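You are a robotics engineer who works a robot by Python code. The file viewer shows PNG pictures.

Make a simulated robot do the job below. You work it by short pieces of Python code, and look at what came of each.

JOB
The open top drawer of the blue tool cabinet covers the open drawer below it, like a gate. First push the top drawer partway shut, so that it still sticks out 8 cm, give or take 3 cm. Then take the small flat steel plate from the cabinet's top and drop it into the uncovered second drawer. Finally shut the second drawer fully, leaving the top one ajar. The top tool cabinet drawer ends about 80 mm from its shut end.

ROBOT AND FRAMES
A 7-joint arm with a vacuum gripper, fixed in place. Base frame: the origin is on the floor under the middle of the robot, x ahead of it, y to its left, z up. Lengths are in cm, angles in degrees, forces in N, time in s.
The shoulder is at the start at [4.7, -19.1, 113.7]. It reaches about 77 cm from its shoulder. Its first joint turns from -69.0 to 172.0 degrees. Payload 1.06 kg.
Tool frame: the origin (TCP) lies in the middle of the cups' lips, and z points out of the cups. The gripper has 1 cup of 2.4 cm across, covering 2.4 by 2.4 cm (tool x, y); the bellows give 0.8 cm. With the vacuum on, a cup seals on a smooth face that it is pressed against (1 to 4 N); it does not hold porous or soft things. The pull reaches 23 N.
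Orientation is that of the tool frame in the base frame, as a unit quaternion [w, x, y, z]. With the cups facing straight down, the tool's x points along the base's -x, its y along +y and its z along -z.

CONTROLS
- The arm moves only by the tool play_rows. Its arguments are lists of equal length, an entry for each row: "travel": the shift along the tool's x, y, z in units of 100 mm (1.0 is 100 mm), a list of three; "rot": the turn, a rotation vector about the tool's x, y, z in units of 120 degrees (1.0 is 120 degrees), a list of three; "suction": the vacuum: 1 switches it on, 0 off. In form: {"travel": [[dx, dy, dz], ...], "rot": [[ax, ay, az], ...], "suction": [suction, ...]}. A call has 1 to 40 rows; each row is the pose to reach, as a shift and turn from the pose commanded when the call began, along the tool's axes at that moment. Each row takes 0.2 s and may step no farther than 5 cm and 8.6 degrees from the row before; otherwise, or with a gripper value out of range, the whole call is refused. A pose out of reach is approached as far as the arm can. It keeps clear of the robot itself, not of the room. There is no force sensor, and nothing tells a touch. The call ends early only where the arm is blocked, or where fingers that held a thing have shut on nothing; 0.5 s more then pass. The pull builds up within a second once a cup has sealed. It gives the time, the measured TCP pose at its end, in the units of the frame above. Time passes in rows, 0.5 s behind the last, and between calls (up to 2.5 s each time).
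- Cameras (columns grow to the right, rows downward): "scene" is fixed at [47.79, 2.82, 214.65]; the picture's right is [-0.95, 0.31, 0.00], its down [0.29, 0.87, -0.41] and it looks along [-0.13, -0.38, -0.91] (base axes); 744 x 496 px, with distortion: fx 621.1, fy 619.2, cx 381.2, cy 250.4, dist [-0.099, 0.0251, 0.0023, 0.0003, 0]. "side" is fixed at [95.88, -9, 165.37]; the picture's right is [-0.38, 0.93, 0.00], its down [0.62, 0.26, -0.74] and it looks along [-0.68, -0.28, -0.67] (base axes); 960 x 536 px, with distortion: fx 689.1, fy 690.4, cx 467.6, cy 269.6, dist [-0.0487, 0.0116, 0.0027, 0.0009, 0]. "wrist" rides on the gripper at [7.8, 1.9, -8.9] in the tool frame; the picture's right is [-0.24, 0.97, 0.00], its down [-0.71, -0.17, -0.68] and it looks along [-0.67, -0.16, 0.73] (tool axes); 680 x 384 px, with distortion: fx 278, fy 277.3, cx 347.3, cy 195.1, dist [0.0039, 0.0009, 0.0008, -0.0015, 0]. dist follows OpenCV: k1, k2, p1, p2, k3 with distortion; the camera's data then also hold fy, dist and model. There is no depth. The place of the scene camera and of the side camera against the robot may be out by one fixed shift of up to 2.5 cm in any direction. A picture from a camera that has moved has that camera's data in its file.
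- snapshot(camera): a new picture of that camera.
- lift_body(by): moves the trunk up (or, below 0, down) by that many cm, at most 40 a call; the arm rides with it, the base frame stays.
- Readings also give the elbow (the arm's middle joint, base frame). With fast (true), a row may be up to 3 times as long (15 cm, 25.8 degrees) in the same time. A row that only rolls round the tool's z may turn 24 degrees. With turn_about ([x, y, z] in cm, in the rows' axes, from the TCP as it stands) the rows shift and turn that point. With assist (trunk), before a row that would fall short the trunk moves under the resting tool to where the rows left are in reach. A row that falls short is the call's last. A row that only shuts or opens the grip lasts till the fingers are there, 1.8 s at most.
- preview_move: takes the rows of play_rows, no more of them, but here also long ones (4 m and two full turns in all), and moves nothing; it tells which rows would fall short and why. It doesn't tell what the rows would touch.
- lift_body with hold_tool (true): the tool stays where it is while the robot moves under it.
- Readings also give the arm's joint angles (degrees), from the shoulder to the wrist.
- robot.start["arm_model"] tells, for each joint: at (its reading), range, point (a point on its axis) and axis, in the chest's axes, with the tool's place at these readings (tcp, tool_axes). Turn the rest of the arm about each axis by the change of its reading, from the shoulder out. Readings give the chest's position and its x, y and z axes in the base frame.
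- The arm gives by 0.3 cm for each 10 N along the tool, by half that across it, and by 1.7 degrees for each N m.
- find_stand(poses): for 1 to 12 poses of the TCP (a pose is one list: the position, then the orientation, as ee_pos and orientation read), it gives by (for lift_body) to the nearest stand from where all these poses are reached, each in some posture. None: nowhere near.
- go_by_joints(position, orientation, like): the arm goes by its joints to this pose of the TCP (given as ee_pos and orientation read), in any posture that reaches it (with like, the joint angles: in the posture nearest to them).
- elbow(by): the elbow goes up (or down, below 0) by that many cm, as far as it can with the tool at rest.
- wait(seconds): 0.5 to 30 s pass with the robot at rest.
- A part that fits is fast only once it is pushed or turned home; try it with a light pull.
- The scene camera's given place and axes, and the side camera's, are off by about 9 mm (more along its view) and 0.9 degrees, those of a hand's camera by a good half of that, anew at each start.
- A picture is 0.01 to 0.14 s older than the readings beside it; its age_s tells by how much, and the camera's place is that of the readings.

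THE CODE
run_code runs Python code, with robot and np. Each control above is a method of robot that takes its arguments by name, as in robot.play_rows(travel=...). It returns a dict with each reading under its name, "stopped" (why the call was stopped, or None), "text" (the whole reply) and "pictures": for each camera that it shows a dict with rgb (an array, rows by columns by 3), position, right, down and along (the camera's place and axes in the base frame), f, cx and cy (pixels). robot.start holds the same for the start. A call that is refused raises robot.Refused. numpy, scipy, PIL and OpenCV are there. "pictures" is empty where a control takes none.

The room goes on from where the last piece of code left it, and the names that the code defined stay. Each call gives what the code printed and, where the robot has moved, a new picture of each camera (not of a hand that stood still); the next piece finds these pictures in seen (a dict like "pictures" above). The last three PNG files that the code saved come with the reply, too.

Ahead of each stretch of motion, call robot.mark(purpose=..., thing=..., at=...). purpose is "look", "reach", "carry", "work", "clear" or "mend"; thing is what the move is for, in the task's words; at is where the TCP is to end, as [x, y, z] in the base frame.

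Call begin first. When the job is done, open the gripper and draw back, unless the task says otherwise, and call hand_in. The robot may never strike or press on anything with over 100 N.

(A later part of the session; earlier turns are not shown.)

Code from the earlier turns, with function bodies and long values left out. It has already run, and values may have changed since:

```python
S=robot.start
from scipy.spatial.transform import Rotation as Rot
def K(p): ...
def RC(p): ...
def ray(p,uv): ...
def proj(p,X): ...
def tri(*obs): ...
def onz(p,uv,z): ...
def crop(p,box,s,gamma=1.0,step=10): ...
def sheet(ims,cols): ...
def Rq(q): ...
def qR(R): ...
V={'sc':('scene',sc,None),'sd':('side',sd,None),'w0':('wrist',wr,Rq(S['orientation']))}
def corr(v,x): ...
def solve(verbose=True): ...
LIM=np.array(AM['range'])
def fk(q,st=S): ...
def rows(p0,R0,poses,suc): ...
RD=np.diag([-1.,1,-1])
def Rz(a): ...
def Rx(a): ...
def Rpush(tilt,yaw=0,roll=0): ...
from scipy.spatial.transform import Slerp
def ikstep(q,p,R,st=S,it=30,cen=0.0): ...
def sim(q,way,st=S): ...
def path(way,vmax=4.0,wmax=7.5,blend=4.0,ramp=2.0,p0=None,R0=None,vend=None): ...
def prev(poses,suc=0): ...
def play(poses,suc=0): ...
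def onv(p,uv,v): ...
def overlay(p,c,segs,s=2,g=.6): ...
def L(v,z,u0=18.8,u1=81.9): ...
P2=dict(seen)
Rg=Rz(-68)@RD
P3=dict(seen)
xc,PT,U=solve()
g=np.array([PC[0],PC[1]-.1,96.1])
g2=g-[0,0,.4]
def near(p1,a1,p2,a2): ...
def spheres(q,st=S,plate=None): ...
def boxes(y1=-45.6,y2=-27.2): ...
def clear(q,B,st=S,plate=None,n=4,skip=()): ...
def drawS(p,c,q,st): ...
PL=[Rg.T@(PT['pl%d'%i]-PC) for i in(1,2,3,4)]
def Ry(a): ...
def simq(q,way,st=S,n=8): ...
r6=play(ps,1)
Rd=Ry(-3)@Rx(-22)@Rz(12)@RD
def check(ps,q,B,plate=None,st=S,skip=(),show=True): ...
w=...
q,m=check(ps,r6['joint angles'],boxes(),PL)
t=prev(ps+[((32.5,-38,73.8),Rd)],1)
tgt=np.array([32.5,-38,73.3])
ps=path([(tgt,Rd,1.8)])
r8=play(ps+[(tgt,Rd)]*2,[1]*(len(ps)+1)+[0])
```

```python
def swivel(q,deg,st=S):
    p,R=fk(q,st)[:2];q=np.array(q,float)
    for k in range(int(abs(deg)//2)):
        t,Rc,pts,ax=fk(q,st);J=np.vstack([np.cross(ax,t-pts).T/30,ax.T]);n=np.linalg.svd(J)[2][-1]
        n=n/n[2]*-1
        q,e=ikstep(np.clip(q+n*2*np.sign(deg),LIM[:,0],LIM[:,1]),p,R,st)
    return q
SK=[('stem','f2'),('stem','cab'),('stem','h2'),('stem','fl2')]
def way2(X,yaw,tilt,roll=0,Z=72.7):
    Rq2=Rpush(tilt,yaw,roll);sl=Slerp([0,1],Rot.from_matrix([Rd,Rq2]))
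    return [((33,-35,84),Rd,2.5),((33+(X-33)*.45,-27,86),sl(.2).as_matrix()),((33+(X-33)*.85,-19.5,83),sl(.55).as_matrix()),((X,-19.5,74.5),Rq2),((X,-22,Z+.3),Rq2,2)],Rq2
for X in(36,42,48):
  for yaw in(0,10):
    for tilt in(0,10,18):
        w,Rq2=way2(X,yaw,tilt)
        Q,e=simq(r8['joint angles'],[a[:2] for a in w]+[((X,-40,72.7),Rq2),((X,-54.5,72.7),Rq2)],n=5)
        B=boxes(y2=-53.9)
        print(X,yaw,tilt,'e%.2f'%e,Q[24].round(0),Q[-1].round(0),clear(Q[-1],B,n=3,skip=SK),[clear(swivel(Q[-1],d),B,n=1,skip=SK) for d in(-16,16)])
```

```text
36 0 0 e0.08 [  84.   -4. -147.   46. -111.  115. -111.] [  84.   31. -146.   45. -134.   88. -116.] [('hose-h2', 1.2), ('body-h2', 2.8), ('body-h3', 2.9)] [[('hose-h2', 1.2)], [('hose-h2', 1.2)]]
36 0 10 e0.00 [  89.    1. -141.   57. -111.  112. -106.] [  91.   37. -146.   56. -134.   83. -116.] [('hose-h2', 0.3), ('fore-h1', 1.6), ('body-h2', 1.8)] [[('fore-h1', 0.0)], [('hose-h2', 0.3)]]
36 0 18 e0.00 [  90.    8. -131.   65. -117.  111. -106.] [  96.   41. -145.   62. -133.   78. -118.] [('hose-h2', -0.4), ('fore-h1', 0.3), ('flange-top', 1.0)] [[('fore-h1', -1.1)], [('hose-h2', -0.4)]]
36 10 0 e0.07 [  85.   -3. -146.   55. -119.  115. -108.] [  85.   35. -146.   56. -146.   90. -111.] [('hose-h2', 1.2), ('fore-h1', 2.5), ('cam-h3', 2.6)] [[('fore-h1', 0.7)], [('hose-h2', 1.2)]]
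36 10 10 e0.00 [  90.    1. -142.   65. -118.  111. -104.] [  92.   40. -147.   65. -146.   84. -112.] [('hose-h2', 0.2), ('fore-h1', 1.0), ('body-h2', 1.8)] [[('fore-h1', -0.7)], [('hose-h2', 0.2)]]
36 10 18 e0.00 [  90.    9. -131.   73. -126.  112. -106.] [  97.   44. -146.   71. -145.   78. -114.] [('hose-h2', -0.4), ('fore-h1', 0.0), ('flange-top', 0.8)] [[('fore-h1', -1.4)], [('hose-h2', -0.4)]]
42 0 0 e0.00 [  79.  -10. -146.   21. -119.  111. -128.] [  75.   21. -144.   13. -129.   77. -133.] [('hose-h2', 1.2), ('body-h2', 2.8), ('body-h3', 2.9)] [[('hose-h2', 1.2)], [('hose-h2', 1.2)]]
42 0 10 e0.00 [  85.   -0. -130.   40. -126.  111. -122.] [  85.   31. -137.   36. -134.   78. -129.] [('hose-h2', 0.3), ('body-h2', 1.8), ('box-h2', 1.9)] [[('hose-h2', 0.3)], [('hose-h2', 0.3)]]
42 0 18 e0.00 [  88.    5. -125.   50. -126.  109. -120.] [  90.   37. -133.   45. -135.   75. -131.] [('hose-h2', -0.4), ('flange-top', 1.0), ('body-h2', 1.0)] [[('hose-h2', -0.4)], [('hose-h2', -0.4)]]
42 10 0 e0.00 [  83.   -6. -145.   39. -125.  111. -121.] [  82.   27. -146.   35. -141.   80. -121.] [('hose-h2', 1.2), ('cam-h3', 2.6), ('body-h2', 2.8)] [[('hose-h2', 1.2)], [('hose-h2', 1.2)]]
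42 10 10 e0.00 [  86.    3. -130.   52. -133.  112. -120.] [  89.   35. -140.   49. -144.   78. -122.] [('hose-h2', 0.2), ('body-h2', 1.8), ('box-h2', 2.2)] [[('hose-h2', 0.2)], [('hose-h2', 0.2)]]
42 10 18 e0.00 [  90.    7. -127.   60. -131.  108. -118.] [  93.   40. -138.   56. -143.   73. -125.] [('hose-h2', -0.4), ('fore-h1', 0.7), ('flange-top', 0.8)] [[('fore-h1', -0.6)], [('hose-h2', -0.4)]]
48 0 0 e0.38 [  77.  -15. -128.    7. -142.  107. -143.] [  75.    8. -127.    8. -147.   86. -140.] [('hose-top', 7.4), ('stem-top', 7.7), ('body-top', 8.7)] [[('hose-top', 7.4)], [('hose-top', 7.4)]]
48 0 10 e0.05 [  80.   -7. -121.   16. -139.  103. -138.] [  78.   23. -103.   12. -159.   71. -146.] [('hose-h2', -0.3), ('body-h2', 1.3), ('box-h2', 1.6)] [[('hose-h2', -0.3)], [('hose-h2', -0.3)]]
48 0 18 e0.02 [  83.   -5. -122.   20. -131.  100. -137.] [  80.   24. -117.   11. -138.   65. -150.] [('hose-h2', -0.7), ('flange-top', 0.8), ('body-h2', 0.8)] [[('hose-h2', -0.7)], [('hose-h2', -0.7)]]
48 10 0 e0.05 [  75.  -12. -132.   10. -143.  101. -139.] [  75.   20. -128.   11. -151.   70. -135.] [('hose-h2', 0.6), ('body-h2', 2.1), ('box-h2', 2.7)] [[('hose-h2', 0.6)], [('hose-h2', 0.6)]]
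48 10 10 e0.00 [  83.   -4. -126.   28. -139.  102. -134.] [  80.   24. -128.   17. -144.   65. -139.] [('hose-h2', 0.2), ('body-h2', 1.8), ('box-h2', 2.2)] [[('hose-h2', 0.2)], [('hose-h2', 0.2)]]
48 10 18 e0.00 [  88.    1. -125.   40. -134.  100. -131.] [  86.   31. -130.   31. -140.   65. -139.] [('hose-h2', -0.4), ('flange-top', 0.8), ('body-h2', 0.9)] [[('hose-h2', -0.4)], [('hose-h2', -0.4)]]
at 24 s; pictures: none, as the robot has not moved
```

```python
for X,yaw,tilt in[(40,0,6),(40,5,6),(41,6,7),(42,8,8),(39,0,8)]:
    w,Rq2=way2(X,yaw,tilt,Z=71.5)
    Q,e=simq(r8['joint angles'],[a[:2] for a in w]+[((X,-40,71.5),Rq2),((X,-54.8,71.5),Rq2)],n=6)
    B=boxes(y2=-53.9)
    print(X,yaw,tilt,'e%.2f'%e,Q[29].round(0),Q[-1].round(0),clear(Q[-1],B,n=8,skip=SK),[clear(swivel(Q[-1],d),B,n=2,skip=SK) for d in(-24,-12)])
    print(prev([a[:2] for a in w]+[((X,y,71.5),Rq2) for y in(-30,-40,-50,-55.5)]))
```

```text
40 0 6 e0.00 [  83.   -5. -141.   36. -117.  110. -119.] [  82.   27. -146.   31. -128.   78. -125.] [('hose-h2', 1.7), ('body-h3', 2.3), ('box-h3', 2.5), ('hose-f2', 2.5), ('hose-cab', 2.6), ('body-f2', 3.0), ('stem-h3', 3.0), ('body-cab', 3.1)] [[('hose-h2', 1.7), ('elbow-h1', 2.3)], [('hose-h2', 1.7), ('body-h3', 2.3)]]
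every row is in reach
40 5 6 e0.00 [  84.   -4. -141.   42. -120.  110. -117.] [  84.   29. -146.   39. -135.   78. -121.] [('hose-h2', 1.7), ('body-h3', 2.3), ('hose-f2', 2.5), ('box-h3', 2.6), ('hose-cab', 2.6), ('body-f2', 2.9), ('stem-h3', 3.0), ('cam-h3', 3.0)] [[('hose-h2', 1.7), ('fore-h1', 1.8)], [('hose-h2', 1.7), ('body-h3', 2.3)]]
every row is in reach
41 6 7 e0.00 [  84.   -2. -137.   42. -125.  110. -119.] [  84.   29. -146.   38. -135.   76. -122.] [('hose-h2', 1.6), ('body-h3', 2.4), ('hose-f2', 2.4), ('hose-cab', 2.5), ('box-h3', 2.7), ('body-f2', 2.9), ('cam-h3', 3.0), ('body-cab', 3.0)] [[('hose-h2', 1.6), ('fore-h1', 1.9)], [('hose-h2', 1.6), ('body-h3', 2.4)]]
every row is in reach
42 8 8 e0.00 [  83.   -1. -133.   43. -131.  110. -121.] [  84.   30. -141.   38. -140.   75. -124.] [('hose-h2', 1.5), ('hose-f2', 2.4), ('hose-cab', 2.5), ('body-h3', 2.5), ('box-h3', 2.8), ('cam-h3', 2.8), ('body-f2', 2.9), ('body-h2', 2.9)] [[('hose-h2', 1.5), ('fore-h1', 1.6)], [('hose-h2', 1.5), ('hose-f2', 2.4)]]
every row is in reach
39 0 8 e0.00 [  85.   -3. -140.   43. -116.  111. -116.] [  85.   30. -147.   39. -129.   78. -122.] [('hose-h2', 1.6), ('hose-f2', 2.4), ('body-h3', 2.5), ('hose-cab', 2.5), ('box-h3', 2.7), ('body-f2', 2.9), ('body-h2', 2.9), ('box-h2', 3.0)] [[('fore-h1', 1.5), ('hose-h2', 1.6)], [('hose-h2', 1.6), ('fore-h1', 2.4)]]
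every row is in reach
at 24 s; pictures: scene, wrist, side
```

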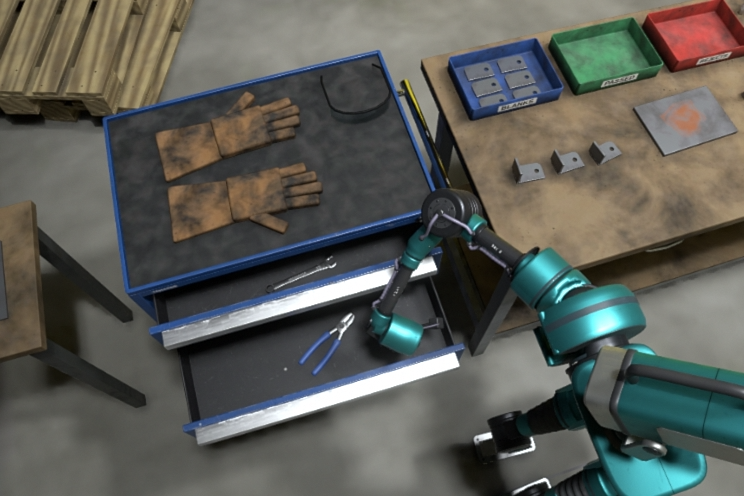

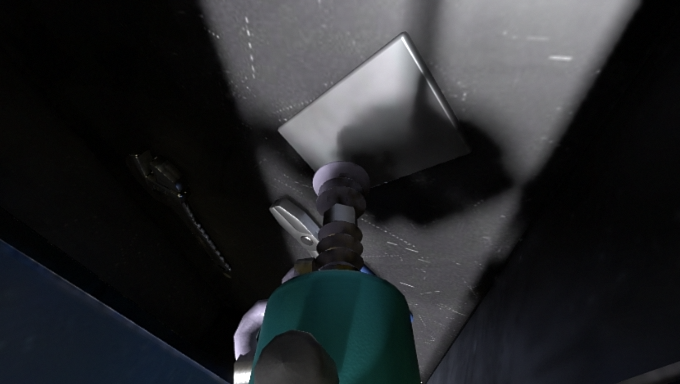

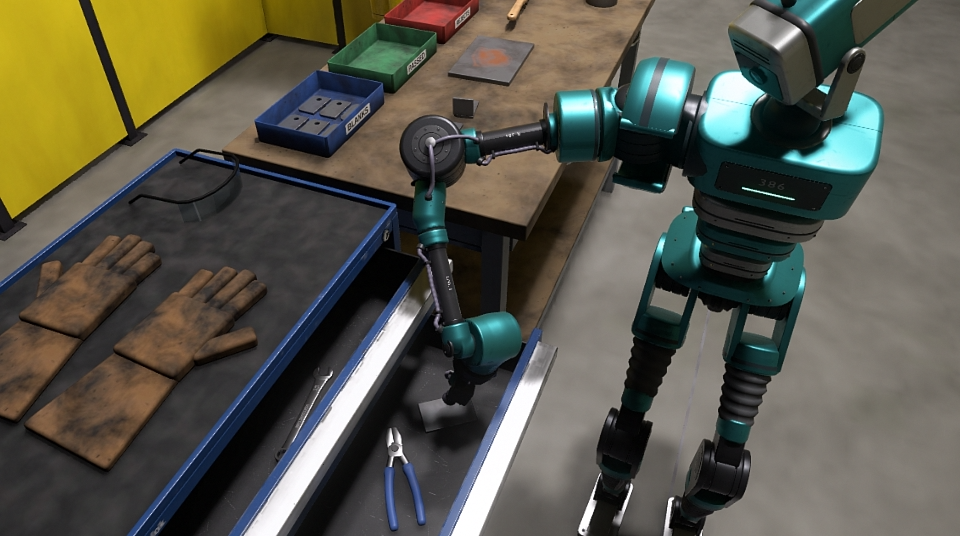

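```python
X2=41;w,Rq2=way2(X2,5,7,Z=71.4)
ps=path(w,vmax=3,wmax=7)
q,m=check(ps,r8['joint angles'],boxes())
t=prev(ps);print(m,t)
if m>1.8 and t=='every row is in reach':
    robot.mark(purpose='reach',thing='second drawer of the tool cabinet',at=[float(v) for v in ps[-1][0]])
    r9=play(ps,0)
```

```text
0 [ 32.5 -37.8  73.9] [ 103.   68. -122.  102. -124.   66. -141.] 0.00 [ 18. -46. 110.] [('flange-f2', 2.4), ('fore-h1', 3.2), ('box-f2', 3.3)]
1 [ 32.6 -37.4  75.5] [ 105.   69. -122.  105. -123.   68. -141.] 0.00 [ 18. -46. 111.] [('box-f2', 3.0), ('flange-f2', 3.6), ('cam-f2', 3.7)]
2 [ 32.7 -36.7  77.8] [ 108.   71. -121.  108. -122.   72. -142.] 0.00 [ 17. -47. 112.] [('box-f2', 3.4), ('body-f2', 3.9), ('cam-f2', 4.8)]
3 [ 32.8 -36.1  80.2] [ 111.   72. -120.  111. -120.   76. -143.] 0.00 [ 16. -47. 112.] [('box-f2', 4.6), ('body-f2', 4.9), ('stem-f2', 5.6)]
4 [ 33.  -35.4  82.4] [ 114.   73. -119.  114. -119.   80. -143.] 0.00 [ 16. -47. 113.] [('hose-h1', 5.6), ('stem-f2', 6.1), ('box-f2', 6.2)]
5 [ 33.5 -33.9  84. ] [ 115.   70. -117.  115. -118.   84. -140.] 0.00 [ 17. -47. 113.] [('stem-f2', 6.3), ('hose-h1', 6.9), ('body-f2', 7.1)]
6 [ 34.6 -31.5  84.9] [ 115.   63. -117.  115. -117.   89. -134.] 0.00 [ 21. -45. 114.] [('stem-f2', 6.0), ('stem-h2', 6.8), ('body-f2', 7.4)]
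7 [ 35.7 -29.   85.5] [ 115.   55. -116.  113. -117.   94. -128.] 0.00 [ 24. -42. 114.] [('stem-f2', 6.3), ('stem-h2', 6.7), ('body-f2', 7.9)]
8 [ 36.8 -26.5  85.5] [ 113.   47. -115.  110. -116.   98. -123.] 0.00 [ 27. -39. 113.] [('stem-h2', 6.6), ('stem-f2', 6.6), ('body-h2', 8.0)]
9 [ 37.8 -24.1  84.8] [ 111.   38. -116.  105. -117.  103. -119.] 0.00 [ 30. -35. 112.] [('stem-h2', 6.0), ('stem-f2', 7.1), ('body-h2', 7.7)]
10 [ 38.8 -21.7  83.9] [ 108.   28. -116.   97. -117.  108. -116.] 0.00 [ 32. -31. 111.] [('stem-h2', 6.0), ('body-h2', 8.0), ('stem-f2', 8.2)]
11 [ 39.6 -20.1  82.6] [ 105.   21. -118.   89. -119.  112. -115.] 0.00 [ 33. -27. 109.] [('stem-h2', 6.4), ('body-h2', 8.4), ('hose-h2', 8.5)]
12 [ 40.1 -19.5  80.8] [ 101.   15. -120.   81. -121.  114. -114.] 0.00 [ 34. -25. 107.] [('stem-h2', 6.2), ('hose-h2', 7.9), ('body-h2', 8.1)]
13 [ 40.4 -19.5  78.7] [  98.    9. -126.   72. -120.  114. -114.] 0.00 [ 34. -21. 105.] [('stem-h2', 6.0), ('hose-h2', 7.2), ('body-h2', 7.8)]
14 [ 40.7 -19.5  76.6] [  94.    2. -132.   61. -120.  114. -115.] 0.00 [ 33. -18. 103.] [('stem-h2', 6.2), ('hose-h2', 7.3), ('body-h2', 8.0)]
15 [ 40.9 -19.8  74.7] [  89.   -1. -134.   50. -123.  114. -118.] 0.00 [ 32. -16. 100.] [('stem-h2', 6.3), ('hose-h2', 7.3), ('body-h2', 8.0)]
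16 [ 41.  -20.8  73.1] [  85.   -3. -136.   44. -125.  113. -119.] 0.00 [ 31. -16.  99.] [('stem-h2', 6.2), ('hose-h2', 6.5), ('body-h2', 7.6)]
17 [ 41.  -21.7  72.1] [  84.   -3. -136.   41. -125.  111. -120.] 0.00 [ 30. -16.  98.] [('hose-h2', 5.9), ('stem-h2', 6.1), ('body-h2', 7.2)]
18 [ 41.  -22.   71.7] [  83.   -2. -136.   40. -126.  110. -120.] 0.00 [ 30. -16.  98.] [('hose-h2', 5.7), ('stem-h2', 6.2), ('stem-f2', 7.1)]
2.4 every row is in reach
time_s: 28.2
ee_pos: [41.09, -22.11, 71.63]
orientation: [0.026, -0.033, 0.749, -0.661]
joint angles: [83.5, -2.8, -137.4, 40.4, -124.1, 109.9, -120.0]
elbow: [29.98, -15.45, 97.8]
joints allow a turn about the tool's z of: [290.0, -50.0]
trunk travel left (down, up): [-42.6, 6.6]
chest position: [2.81, 0.03, 114.38]
chest axes: [[0.9311, 0.0, -0.3648], [0.0, 1.0, 0.0], [0.3648, 0.0, 0.9311]]
stopped None aim [ 41.  -22.   71.7] rot err [ 0.13  0.28 -0.19]
at 28 s; pictures: scene, wrist, side
```

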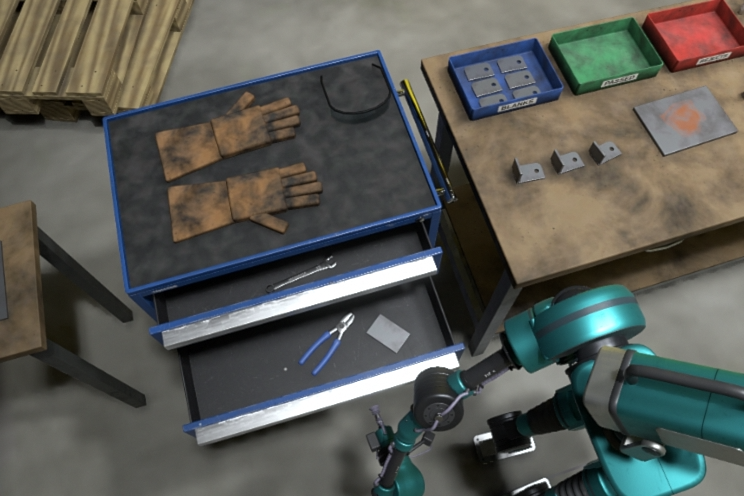

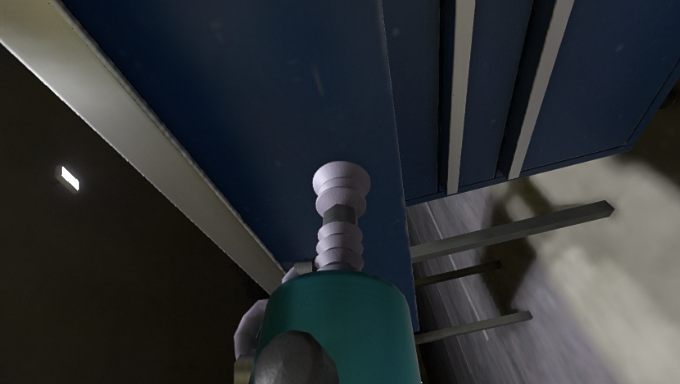

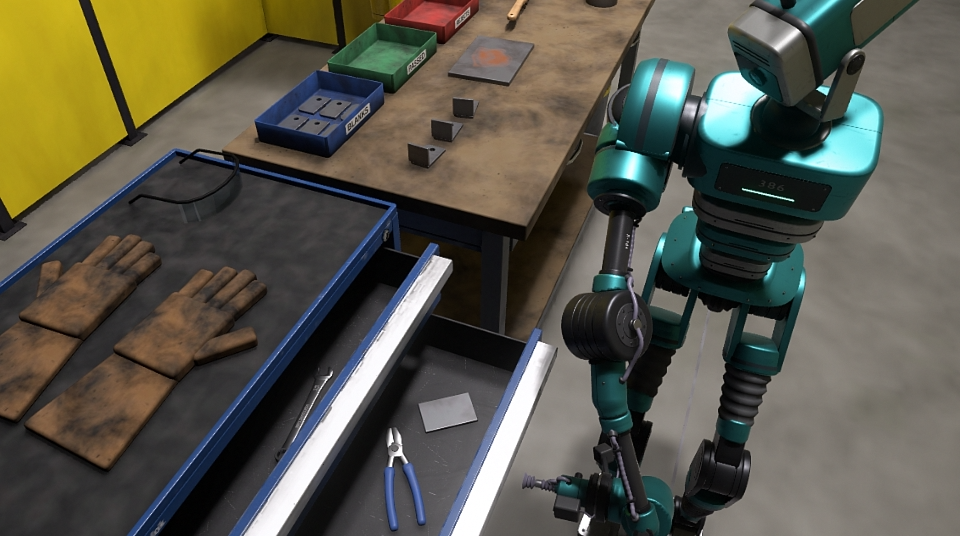

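```python
P9=dict(seen);V['w9']=('wrist',P9['wrist'],Rq(r9['orientation']))
overlay(P9['wrist'],corr('w9',xc),[L(-23.85,80.16,21,79),L(-23.85,77.6,21,79),L(-27.2,68.3,18.6,81.4),((83.8,-54.1,10),(83.8,-54.1,97)),((81.4,-54.1,10),(81.4,-54.1,97)),((79.05,-50.8,10),(79.05,-50.8,97))]).save('a.png')
crop(P9['wrist'],(400,100,660,230),6,.5).save('b.png')
```

```text
at 28 s; pictures: a.png, b.png
```

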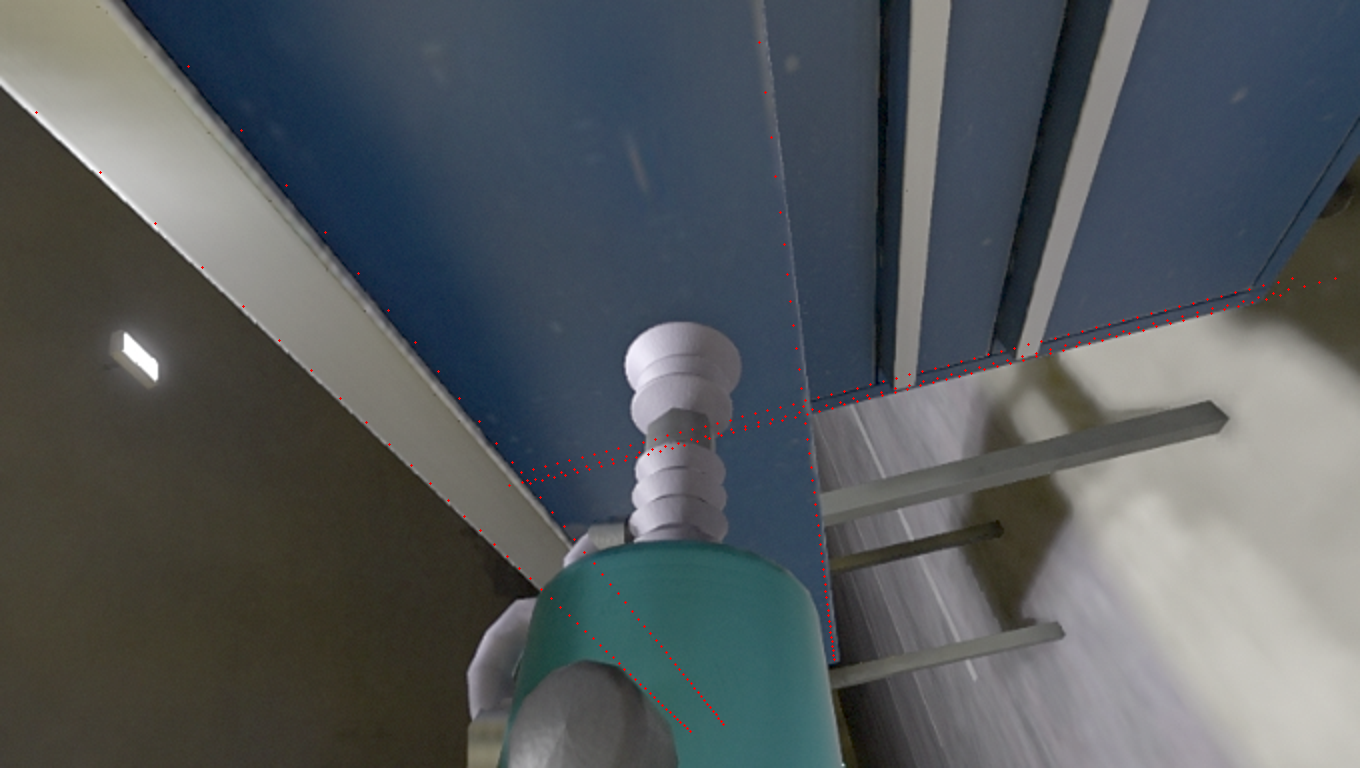

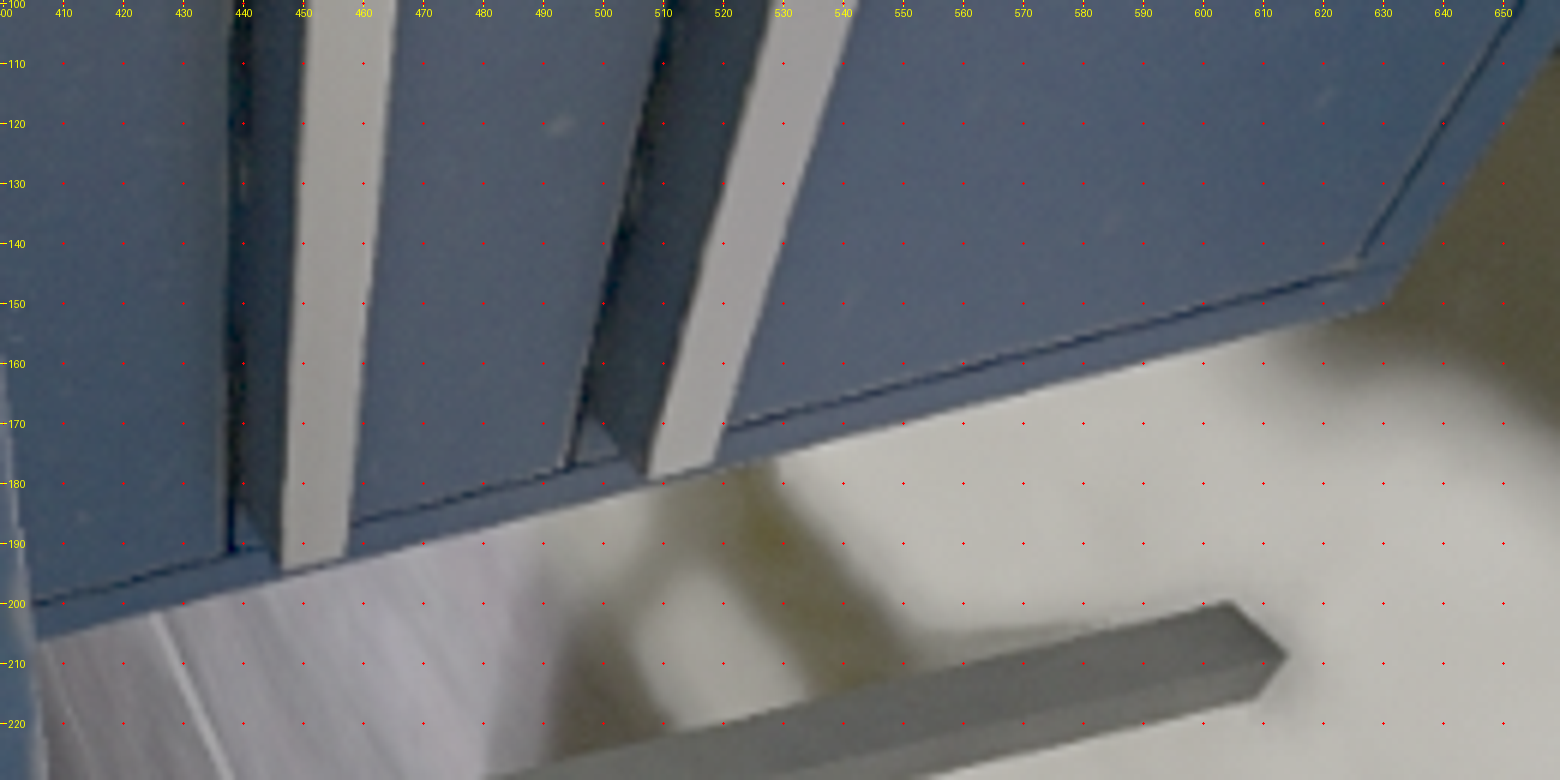

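```python
ps=path([((41,-26,71.5),Rq2,1.5),((41,-28,71.5),Rq2,0.8),((41,-52,71.5),Rq2,1.4),((41,-54.9,71.5),Rq2,0.6)],ramp=2)
q,m=check(ps[-1:],simq(r9['joint angles'],[((41,-52,71.5),Rq2)],n=20)[0][-1],boxes(y2=-54),st=r9,skip=SK)
t=prev(ps);print(len(ps),t)
if t=='every row is in reach':
    robot.mark(purpose='work',thing='second drawer of the tool cabinet',at=[41,-54.9,71.5])
    r10=play(ps,0)
    print(clear(r10['joint angles'],boxes(y2=-54),r10,n=8,skip=SK))
```

```text
0 [ 41.  -54.9  71.5] [  84.   29. -145.   36. -134.   76. -123.] 0.00 [ 28. -32.  99.] [('hose-h2', 1.6), ('body-h3', 2.3), ('hose-cab', 2.4)]
30 every row is in reach
time_s: 34.6
ee_pos: [40.97, -54.68, 71.6]
orientation: [0.028, -0.033, 0.748, -0.663]
joint angles: [82.3, 31.3, -136.1, 38.1, -142.0, 79.0, -125.0]
elbow: [26.94, -33.2, 98.83]
joints allow a turn about the tool's z of: [300.0, -50.0]
trunk travel left (down, up): [-42.6, 6.6]
chest position: [2.79, 0.06, 114.47]
chest axes: [[0.9317, -0.0001, -0.3631], [0.0, 1.0, -0.0003], [0.3631, 0.0003, 0.9317]]
stopped None aim [ 41.  -54.9  71.5] rot err [-0.11  0.1  -0.04]
[('hose-h2', 1.6), ('body-h3', 2.5), ('hose-cab', 2.7), ('hose-f2', 2.7), ('box-h3', 2.8), ('stem-h3', 3.1), ('body-h2', 3.1), ('body-cab', 3.2)]
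at 35 s; pictures: scene, wrist, side
```

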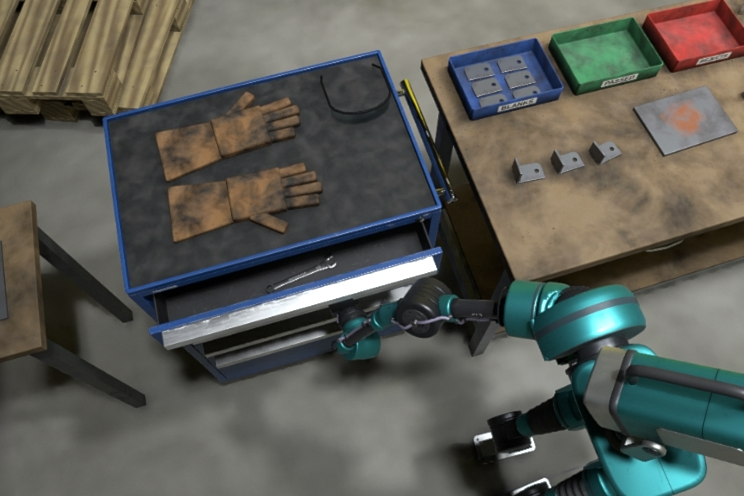

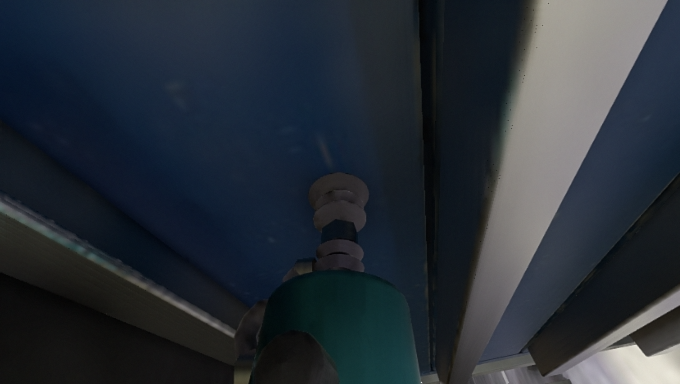

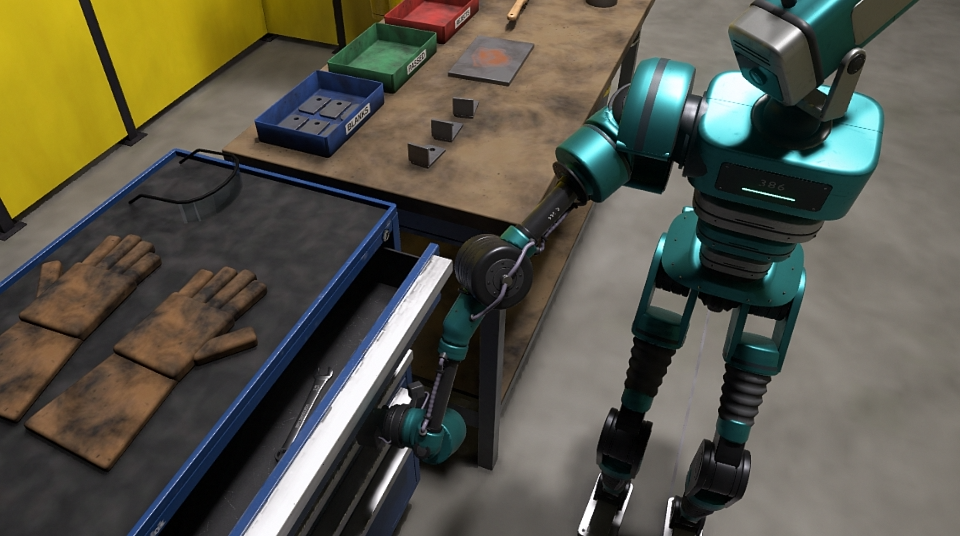

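```python
P10=dict(seen);V['w10']=('wrist',P10['wrist'],Rq(r10['orientation']))
W=corr('w10',xc)
overlay(P10['wrist'],W,[L(-54,68.25,18.6,81.4),L(-54,67.95,18.6,81.4),L(-50.65,67.55,21,79),L(-50.65,77.6,21,79),L(-50.65,80.16,21,79),((83.8,-54.1,10),(83.8,-54.1,97)),((81.4,-54.1,10),(81.4,-54.1,97))],g=.45).save('a.png')
crop(P10['wrist'],(390,280,560,384),8,.4).save('b.png')
sheet([crop(P3['wrist'],(300,150,385,280),6,.6),crop(P10['wrist'],(300,150,385,280),6,.5),crop(P2['wrist'],(300,150,385,280),6,.6)],3).save('c.png')
```

```text
at 35 s; pictures: a.png, b.png, c.png
```

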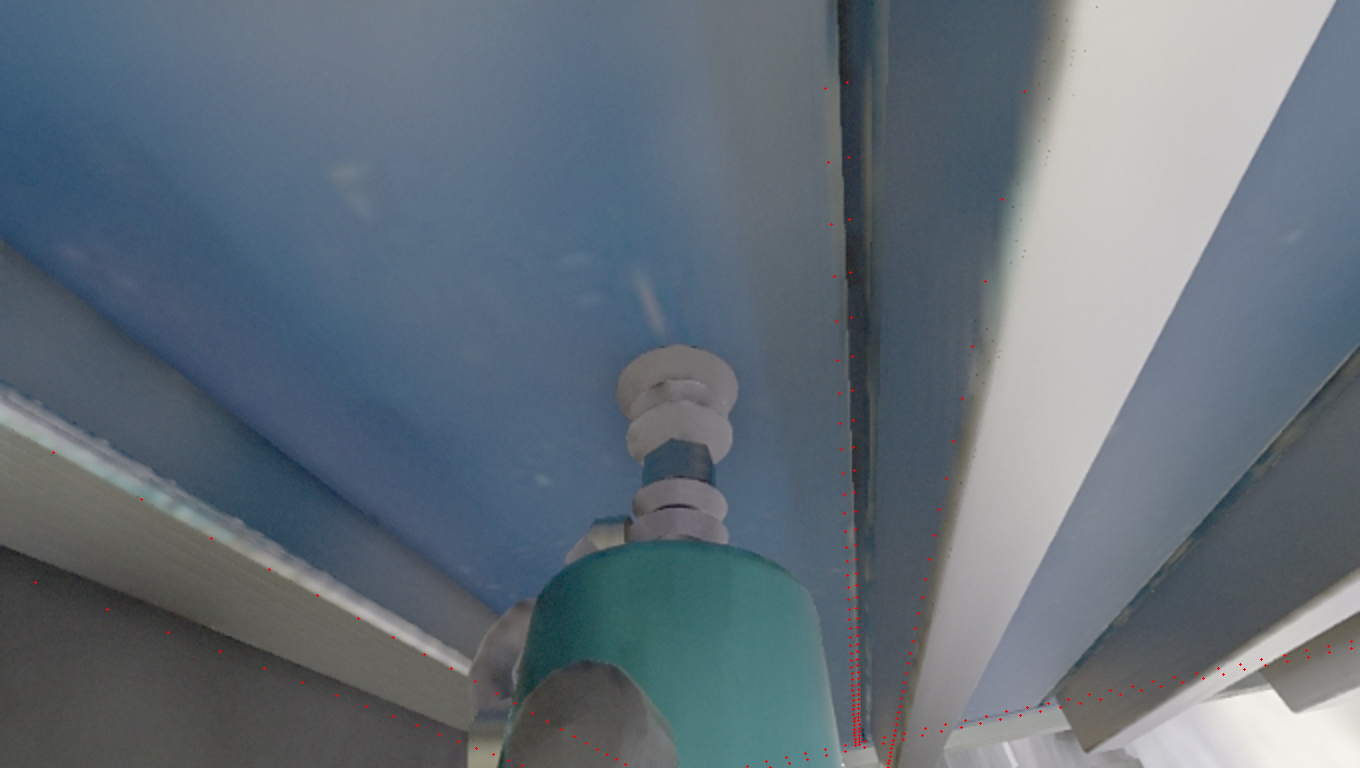

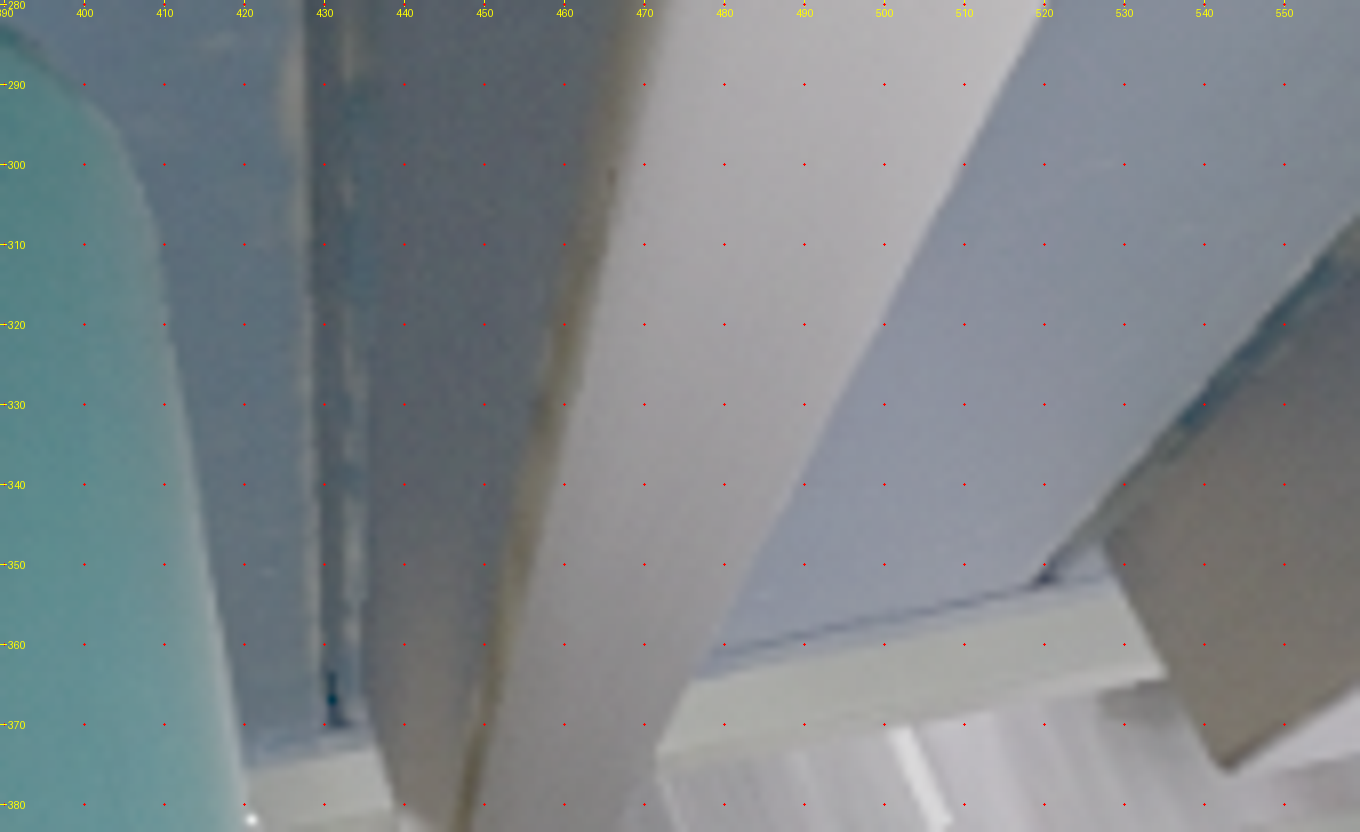

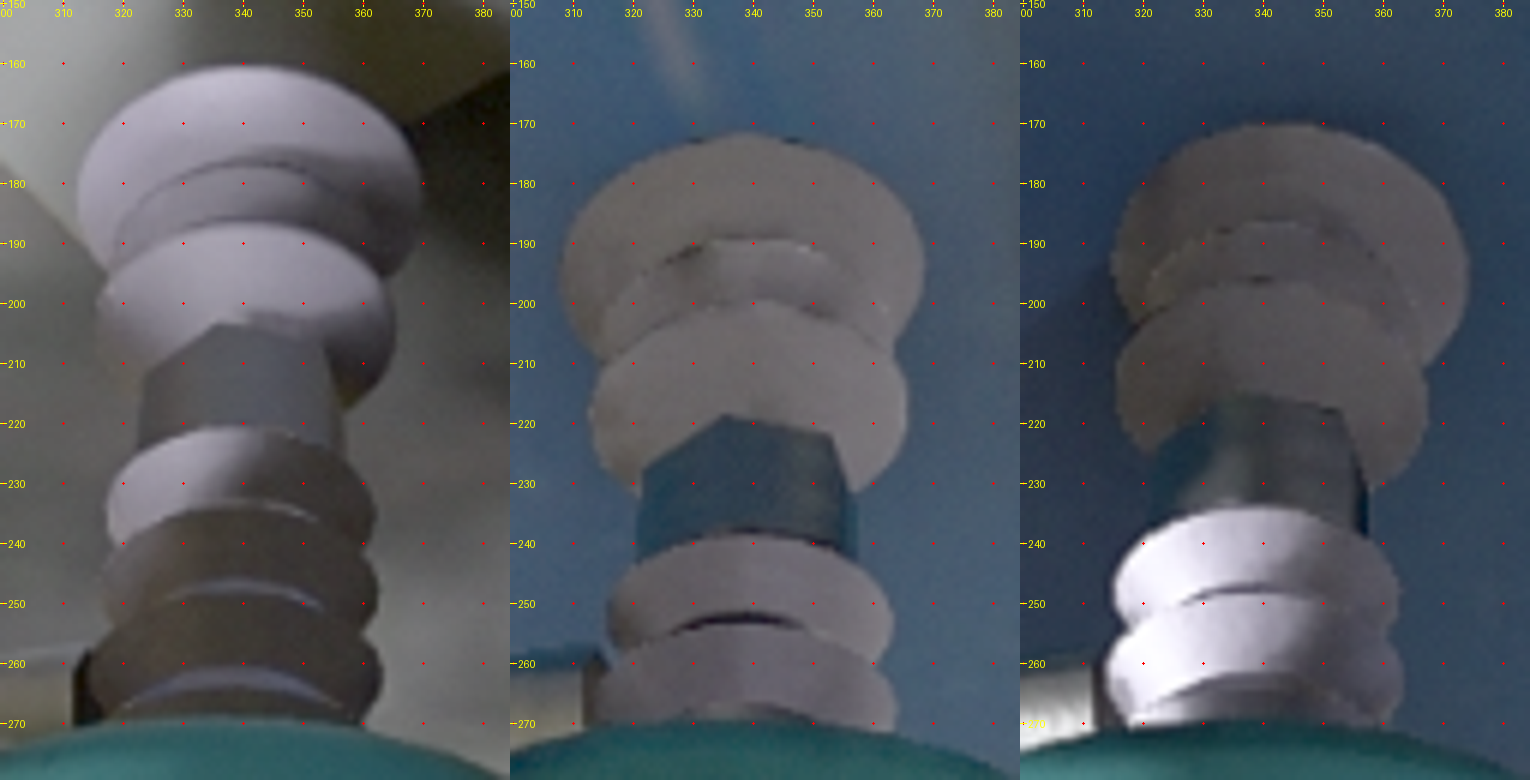

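```python
robot.mark(purpose='work',thing='second drawer of the tool cabinet',at=[41,-55.4,71.5])
r11=play([((41,-55.15,71.5),Rq2),((41,-55.4,71.5),Rq2)],0)
w11=robot.snapshot(camera='wrist')['pictures']['wrist']
sheet([crop(P10['wrist'],(390,320,560,384),8,.4),crop(w11,(390,320,560,384),8,.4)],1).save('b.png')
sheet([crop(P10['wrist'],(0,0,680,250),2,.45,50),crop(w11,(0,0,680,250),2,.45,50)],1).save('a.png')
```

```text
time_s: 35.2
ee_pos: [41.16, -54.75, 71.53]
orientation: [0.028, -0.033, 0.748, -0.662]
joint angles: [81.9, 31.1, -135.9, 37.1, -142.0, 78.4, -125.4]
elbow: [27.12, -32.92, 98.87]
joints allow a turn about the tool's z of: [300.0, -50.0]
trunk travel left (down, up): [-42.6, 6.6]
chest position: [2.82, 0.1, 114.47]
chest axes: [[0.9316, -0.0002, -0.3634], [0.0, 1.0, -0.0008], [0.3634, 0.0007, 0.9316]]
stopped None aim (41, -55.4, 71.5) rot err [-0.02  0.1  -0.04]
at 35 s; pictures: scene, wrist, side, b.png, a.png
```

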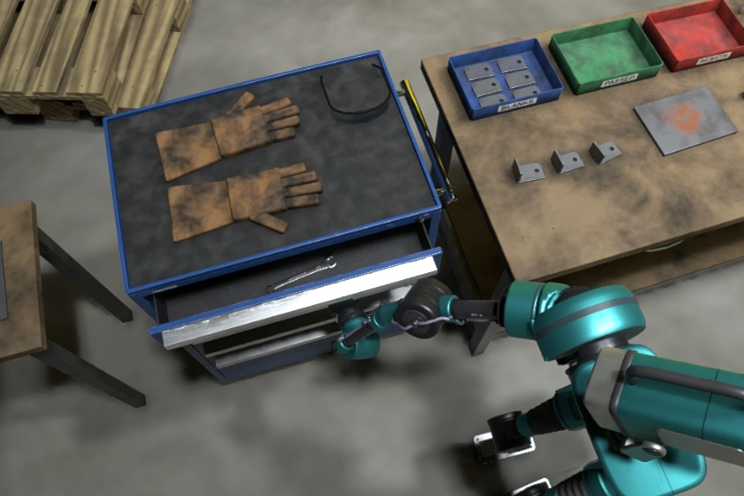

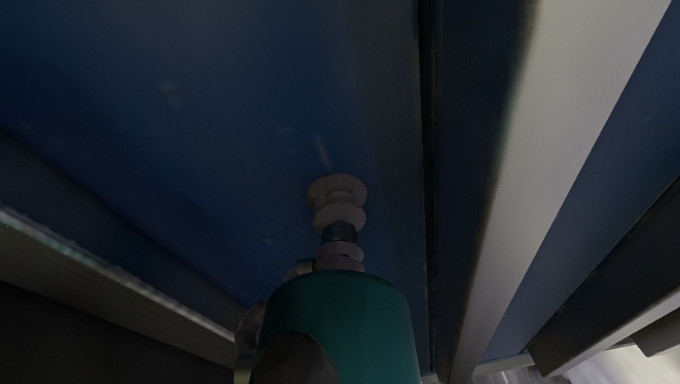

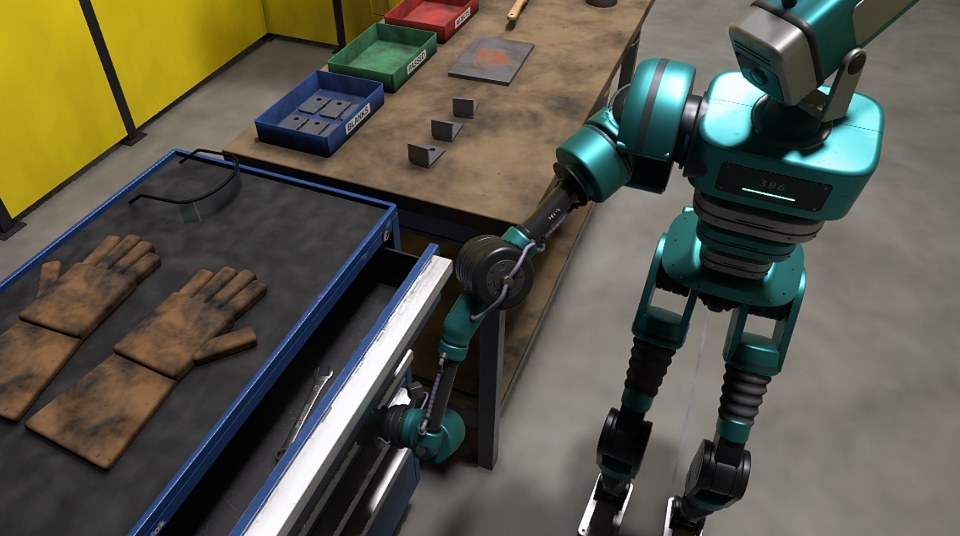

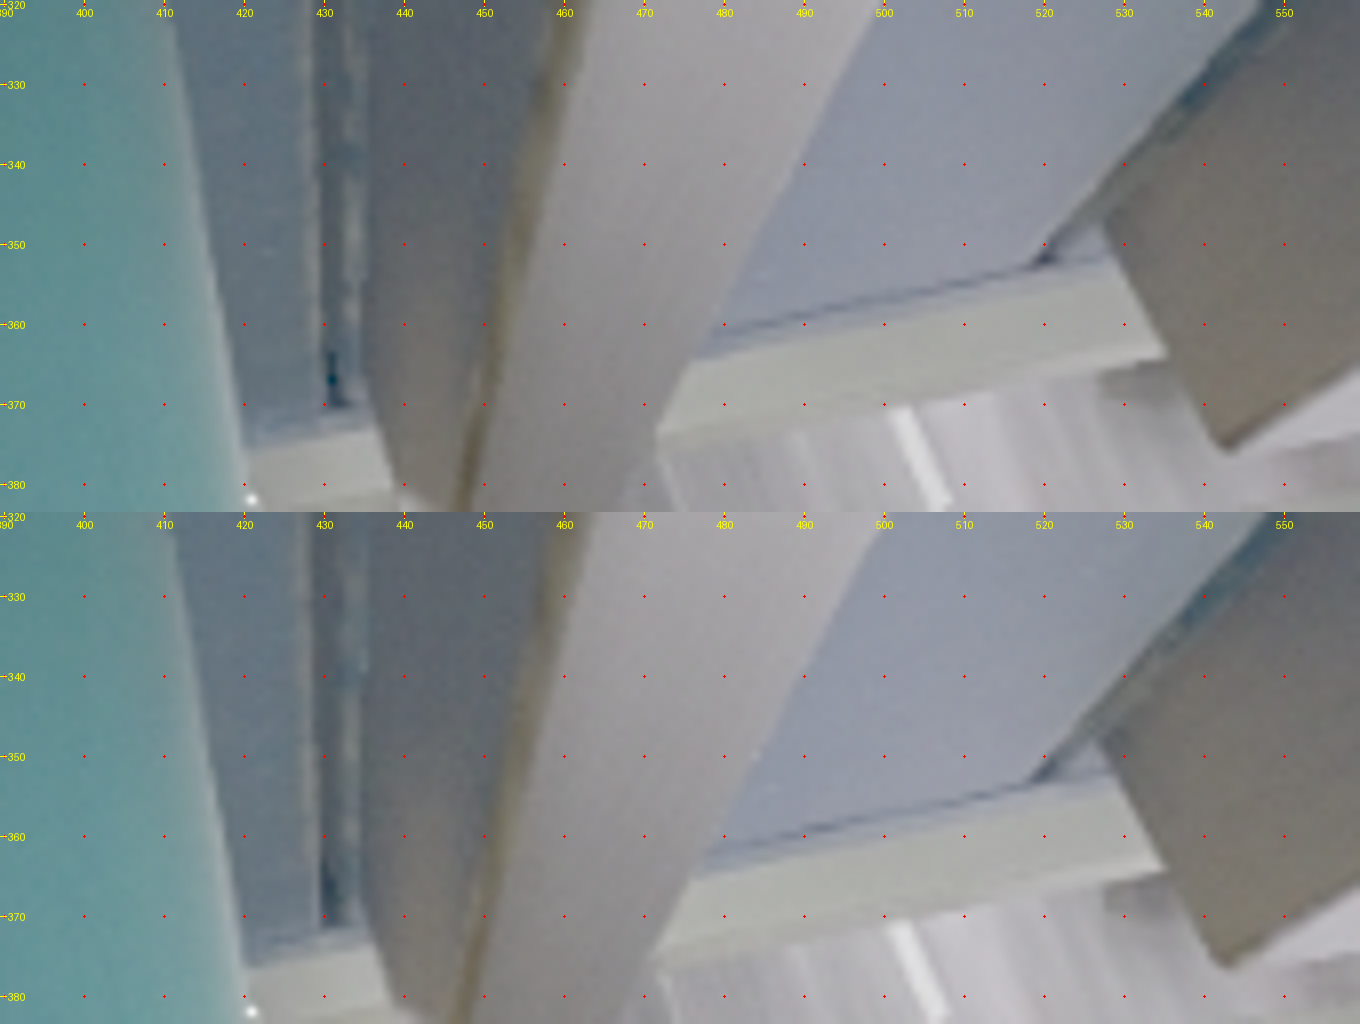

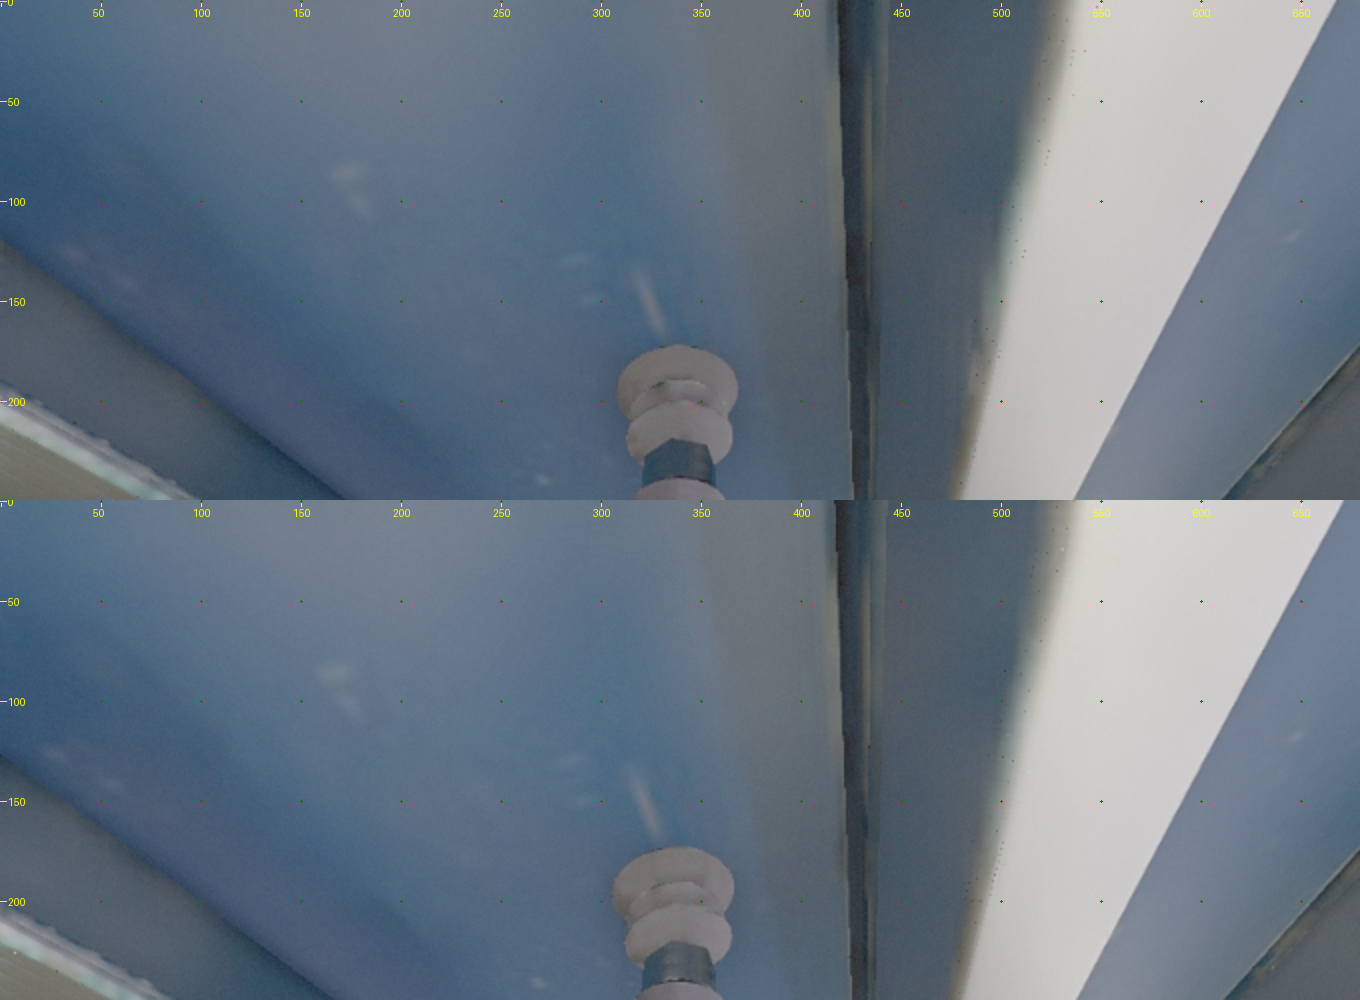

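```python
ps=path([((41,-48,71.7),Rq2,2),((41,-33,73.5),Rq2,3.2)])
print(prev(ps))
robot.mark(purpose='clear',thing='second drawer of the tool cabinet',at=[41,-33,73.5])
r12=play(ps,0)
```

```text
every row is in reach
time_s: 37.8
ee_pos: [41.09, -33.01, 73.63]
orientation: [0.028, -0.033, 0.747, -0.663]
joint angles: [88.7, 15.7, -133.9, 57.7, -133.2, 107.9, -117.5]
elbow: [31.36, -25.23, 100.45]
joints allow a turn about the tool's z of: [290.0, -50.0]
trunk travel left (down, up): [-42.6, 6.6]
chest position: [2.77, 0.03, 114.47]
chest axes: [[0.9318, 0.0, -0.363], [0.0, 1.0, -0.0001], [0.363, 0.0001, 0.9318]]
stopped None aim [ 41.  -33.   73.5] rot err [-0.19  0.09 -0.04]
at 38 s; pictures: scene, wrist, side
```

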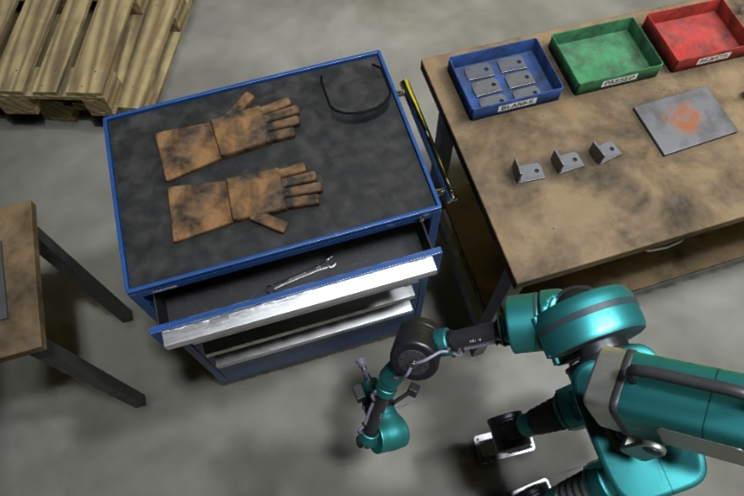

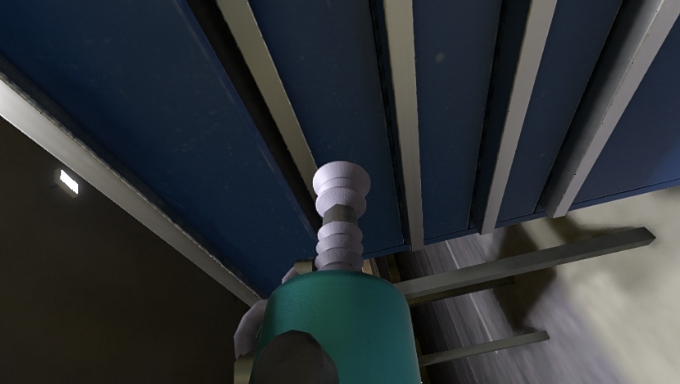

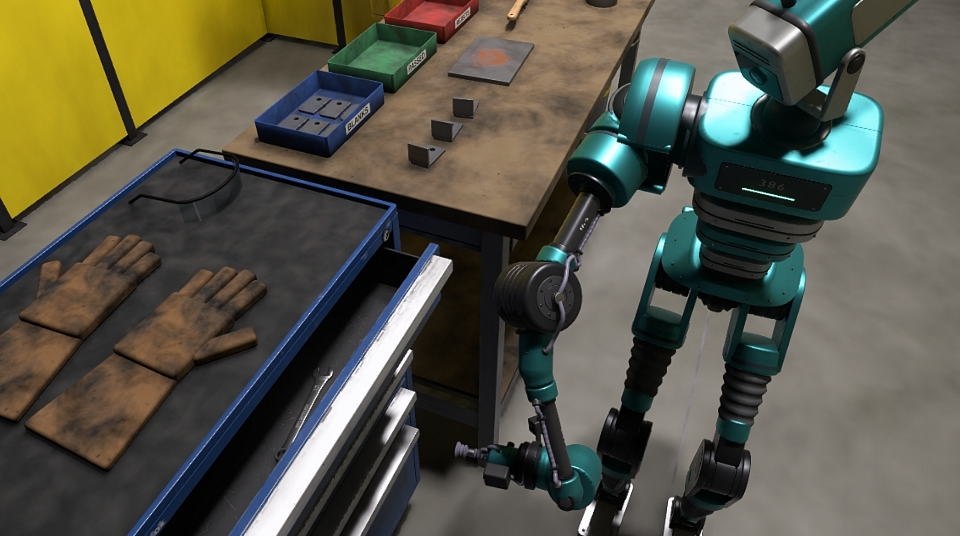

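```python
P12=dict(seen);V['w12']=('wrist',P12['wrist'],Rq(r12['orientation']))
overlay(P12['wrist'],corr('w12',xc),[L(-50.6,67.55,21,79),L(-50.6,64.95,21,79),L(-50.6,77.55,21,79),L(-50.6,80.16,21,79),L(-45.6,80.9,18.6,81.4),L(-42.3,92.75,21,79)],g=.5).save('a.png')
crop(P12['wrist'],(350,190,560,280),7,.45).save('b.png')
sheet([crop(P2['scene'],(120,280,200,360),8,.7),crop(P12['scene'],(120,280,200,360),8,.7)],2).save('c.png')
```

```text
at 38 s; pictures: a.png, b.png, c.png
```

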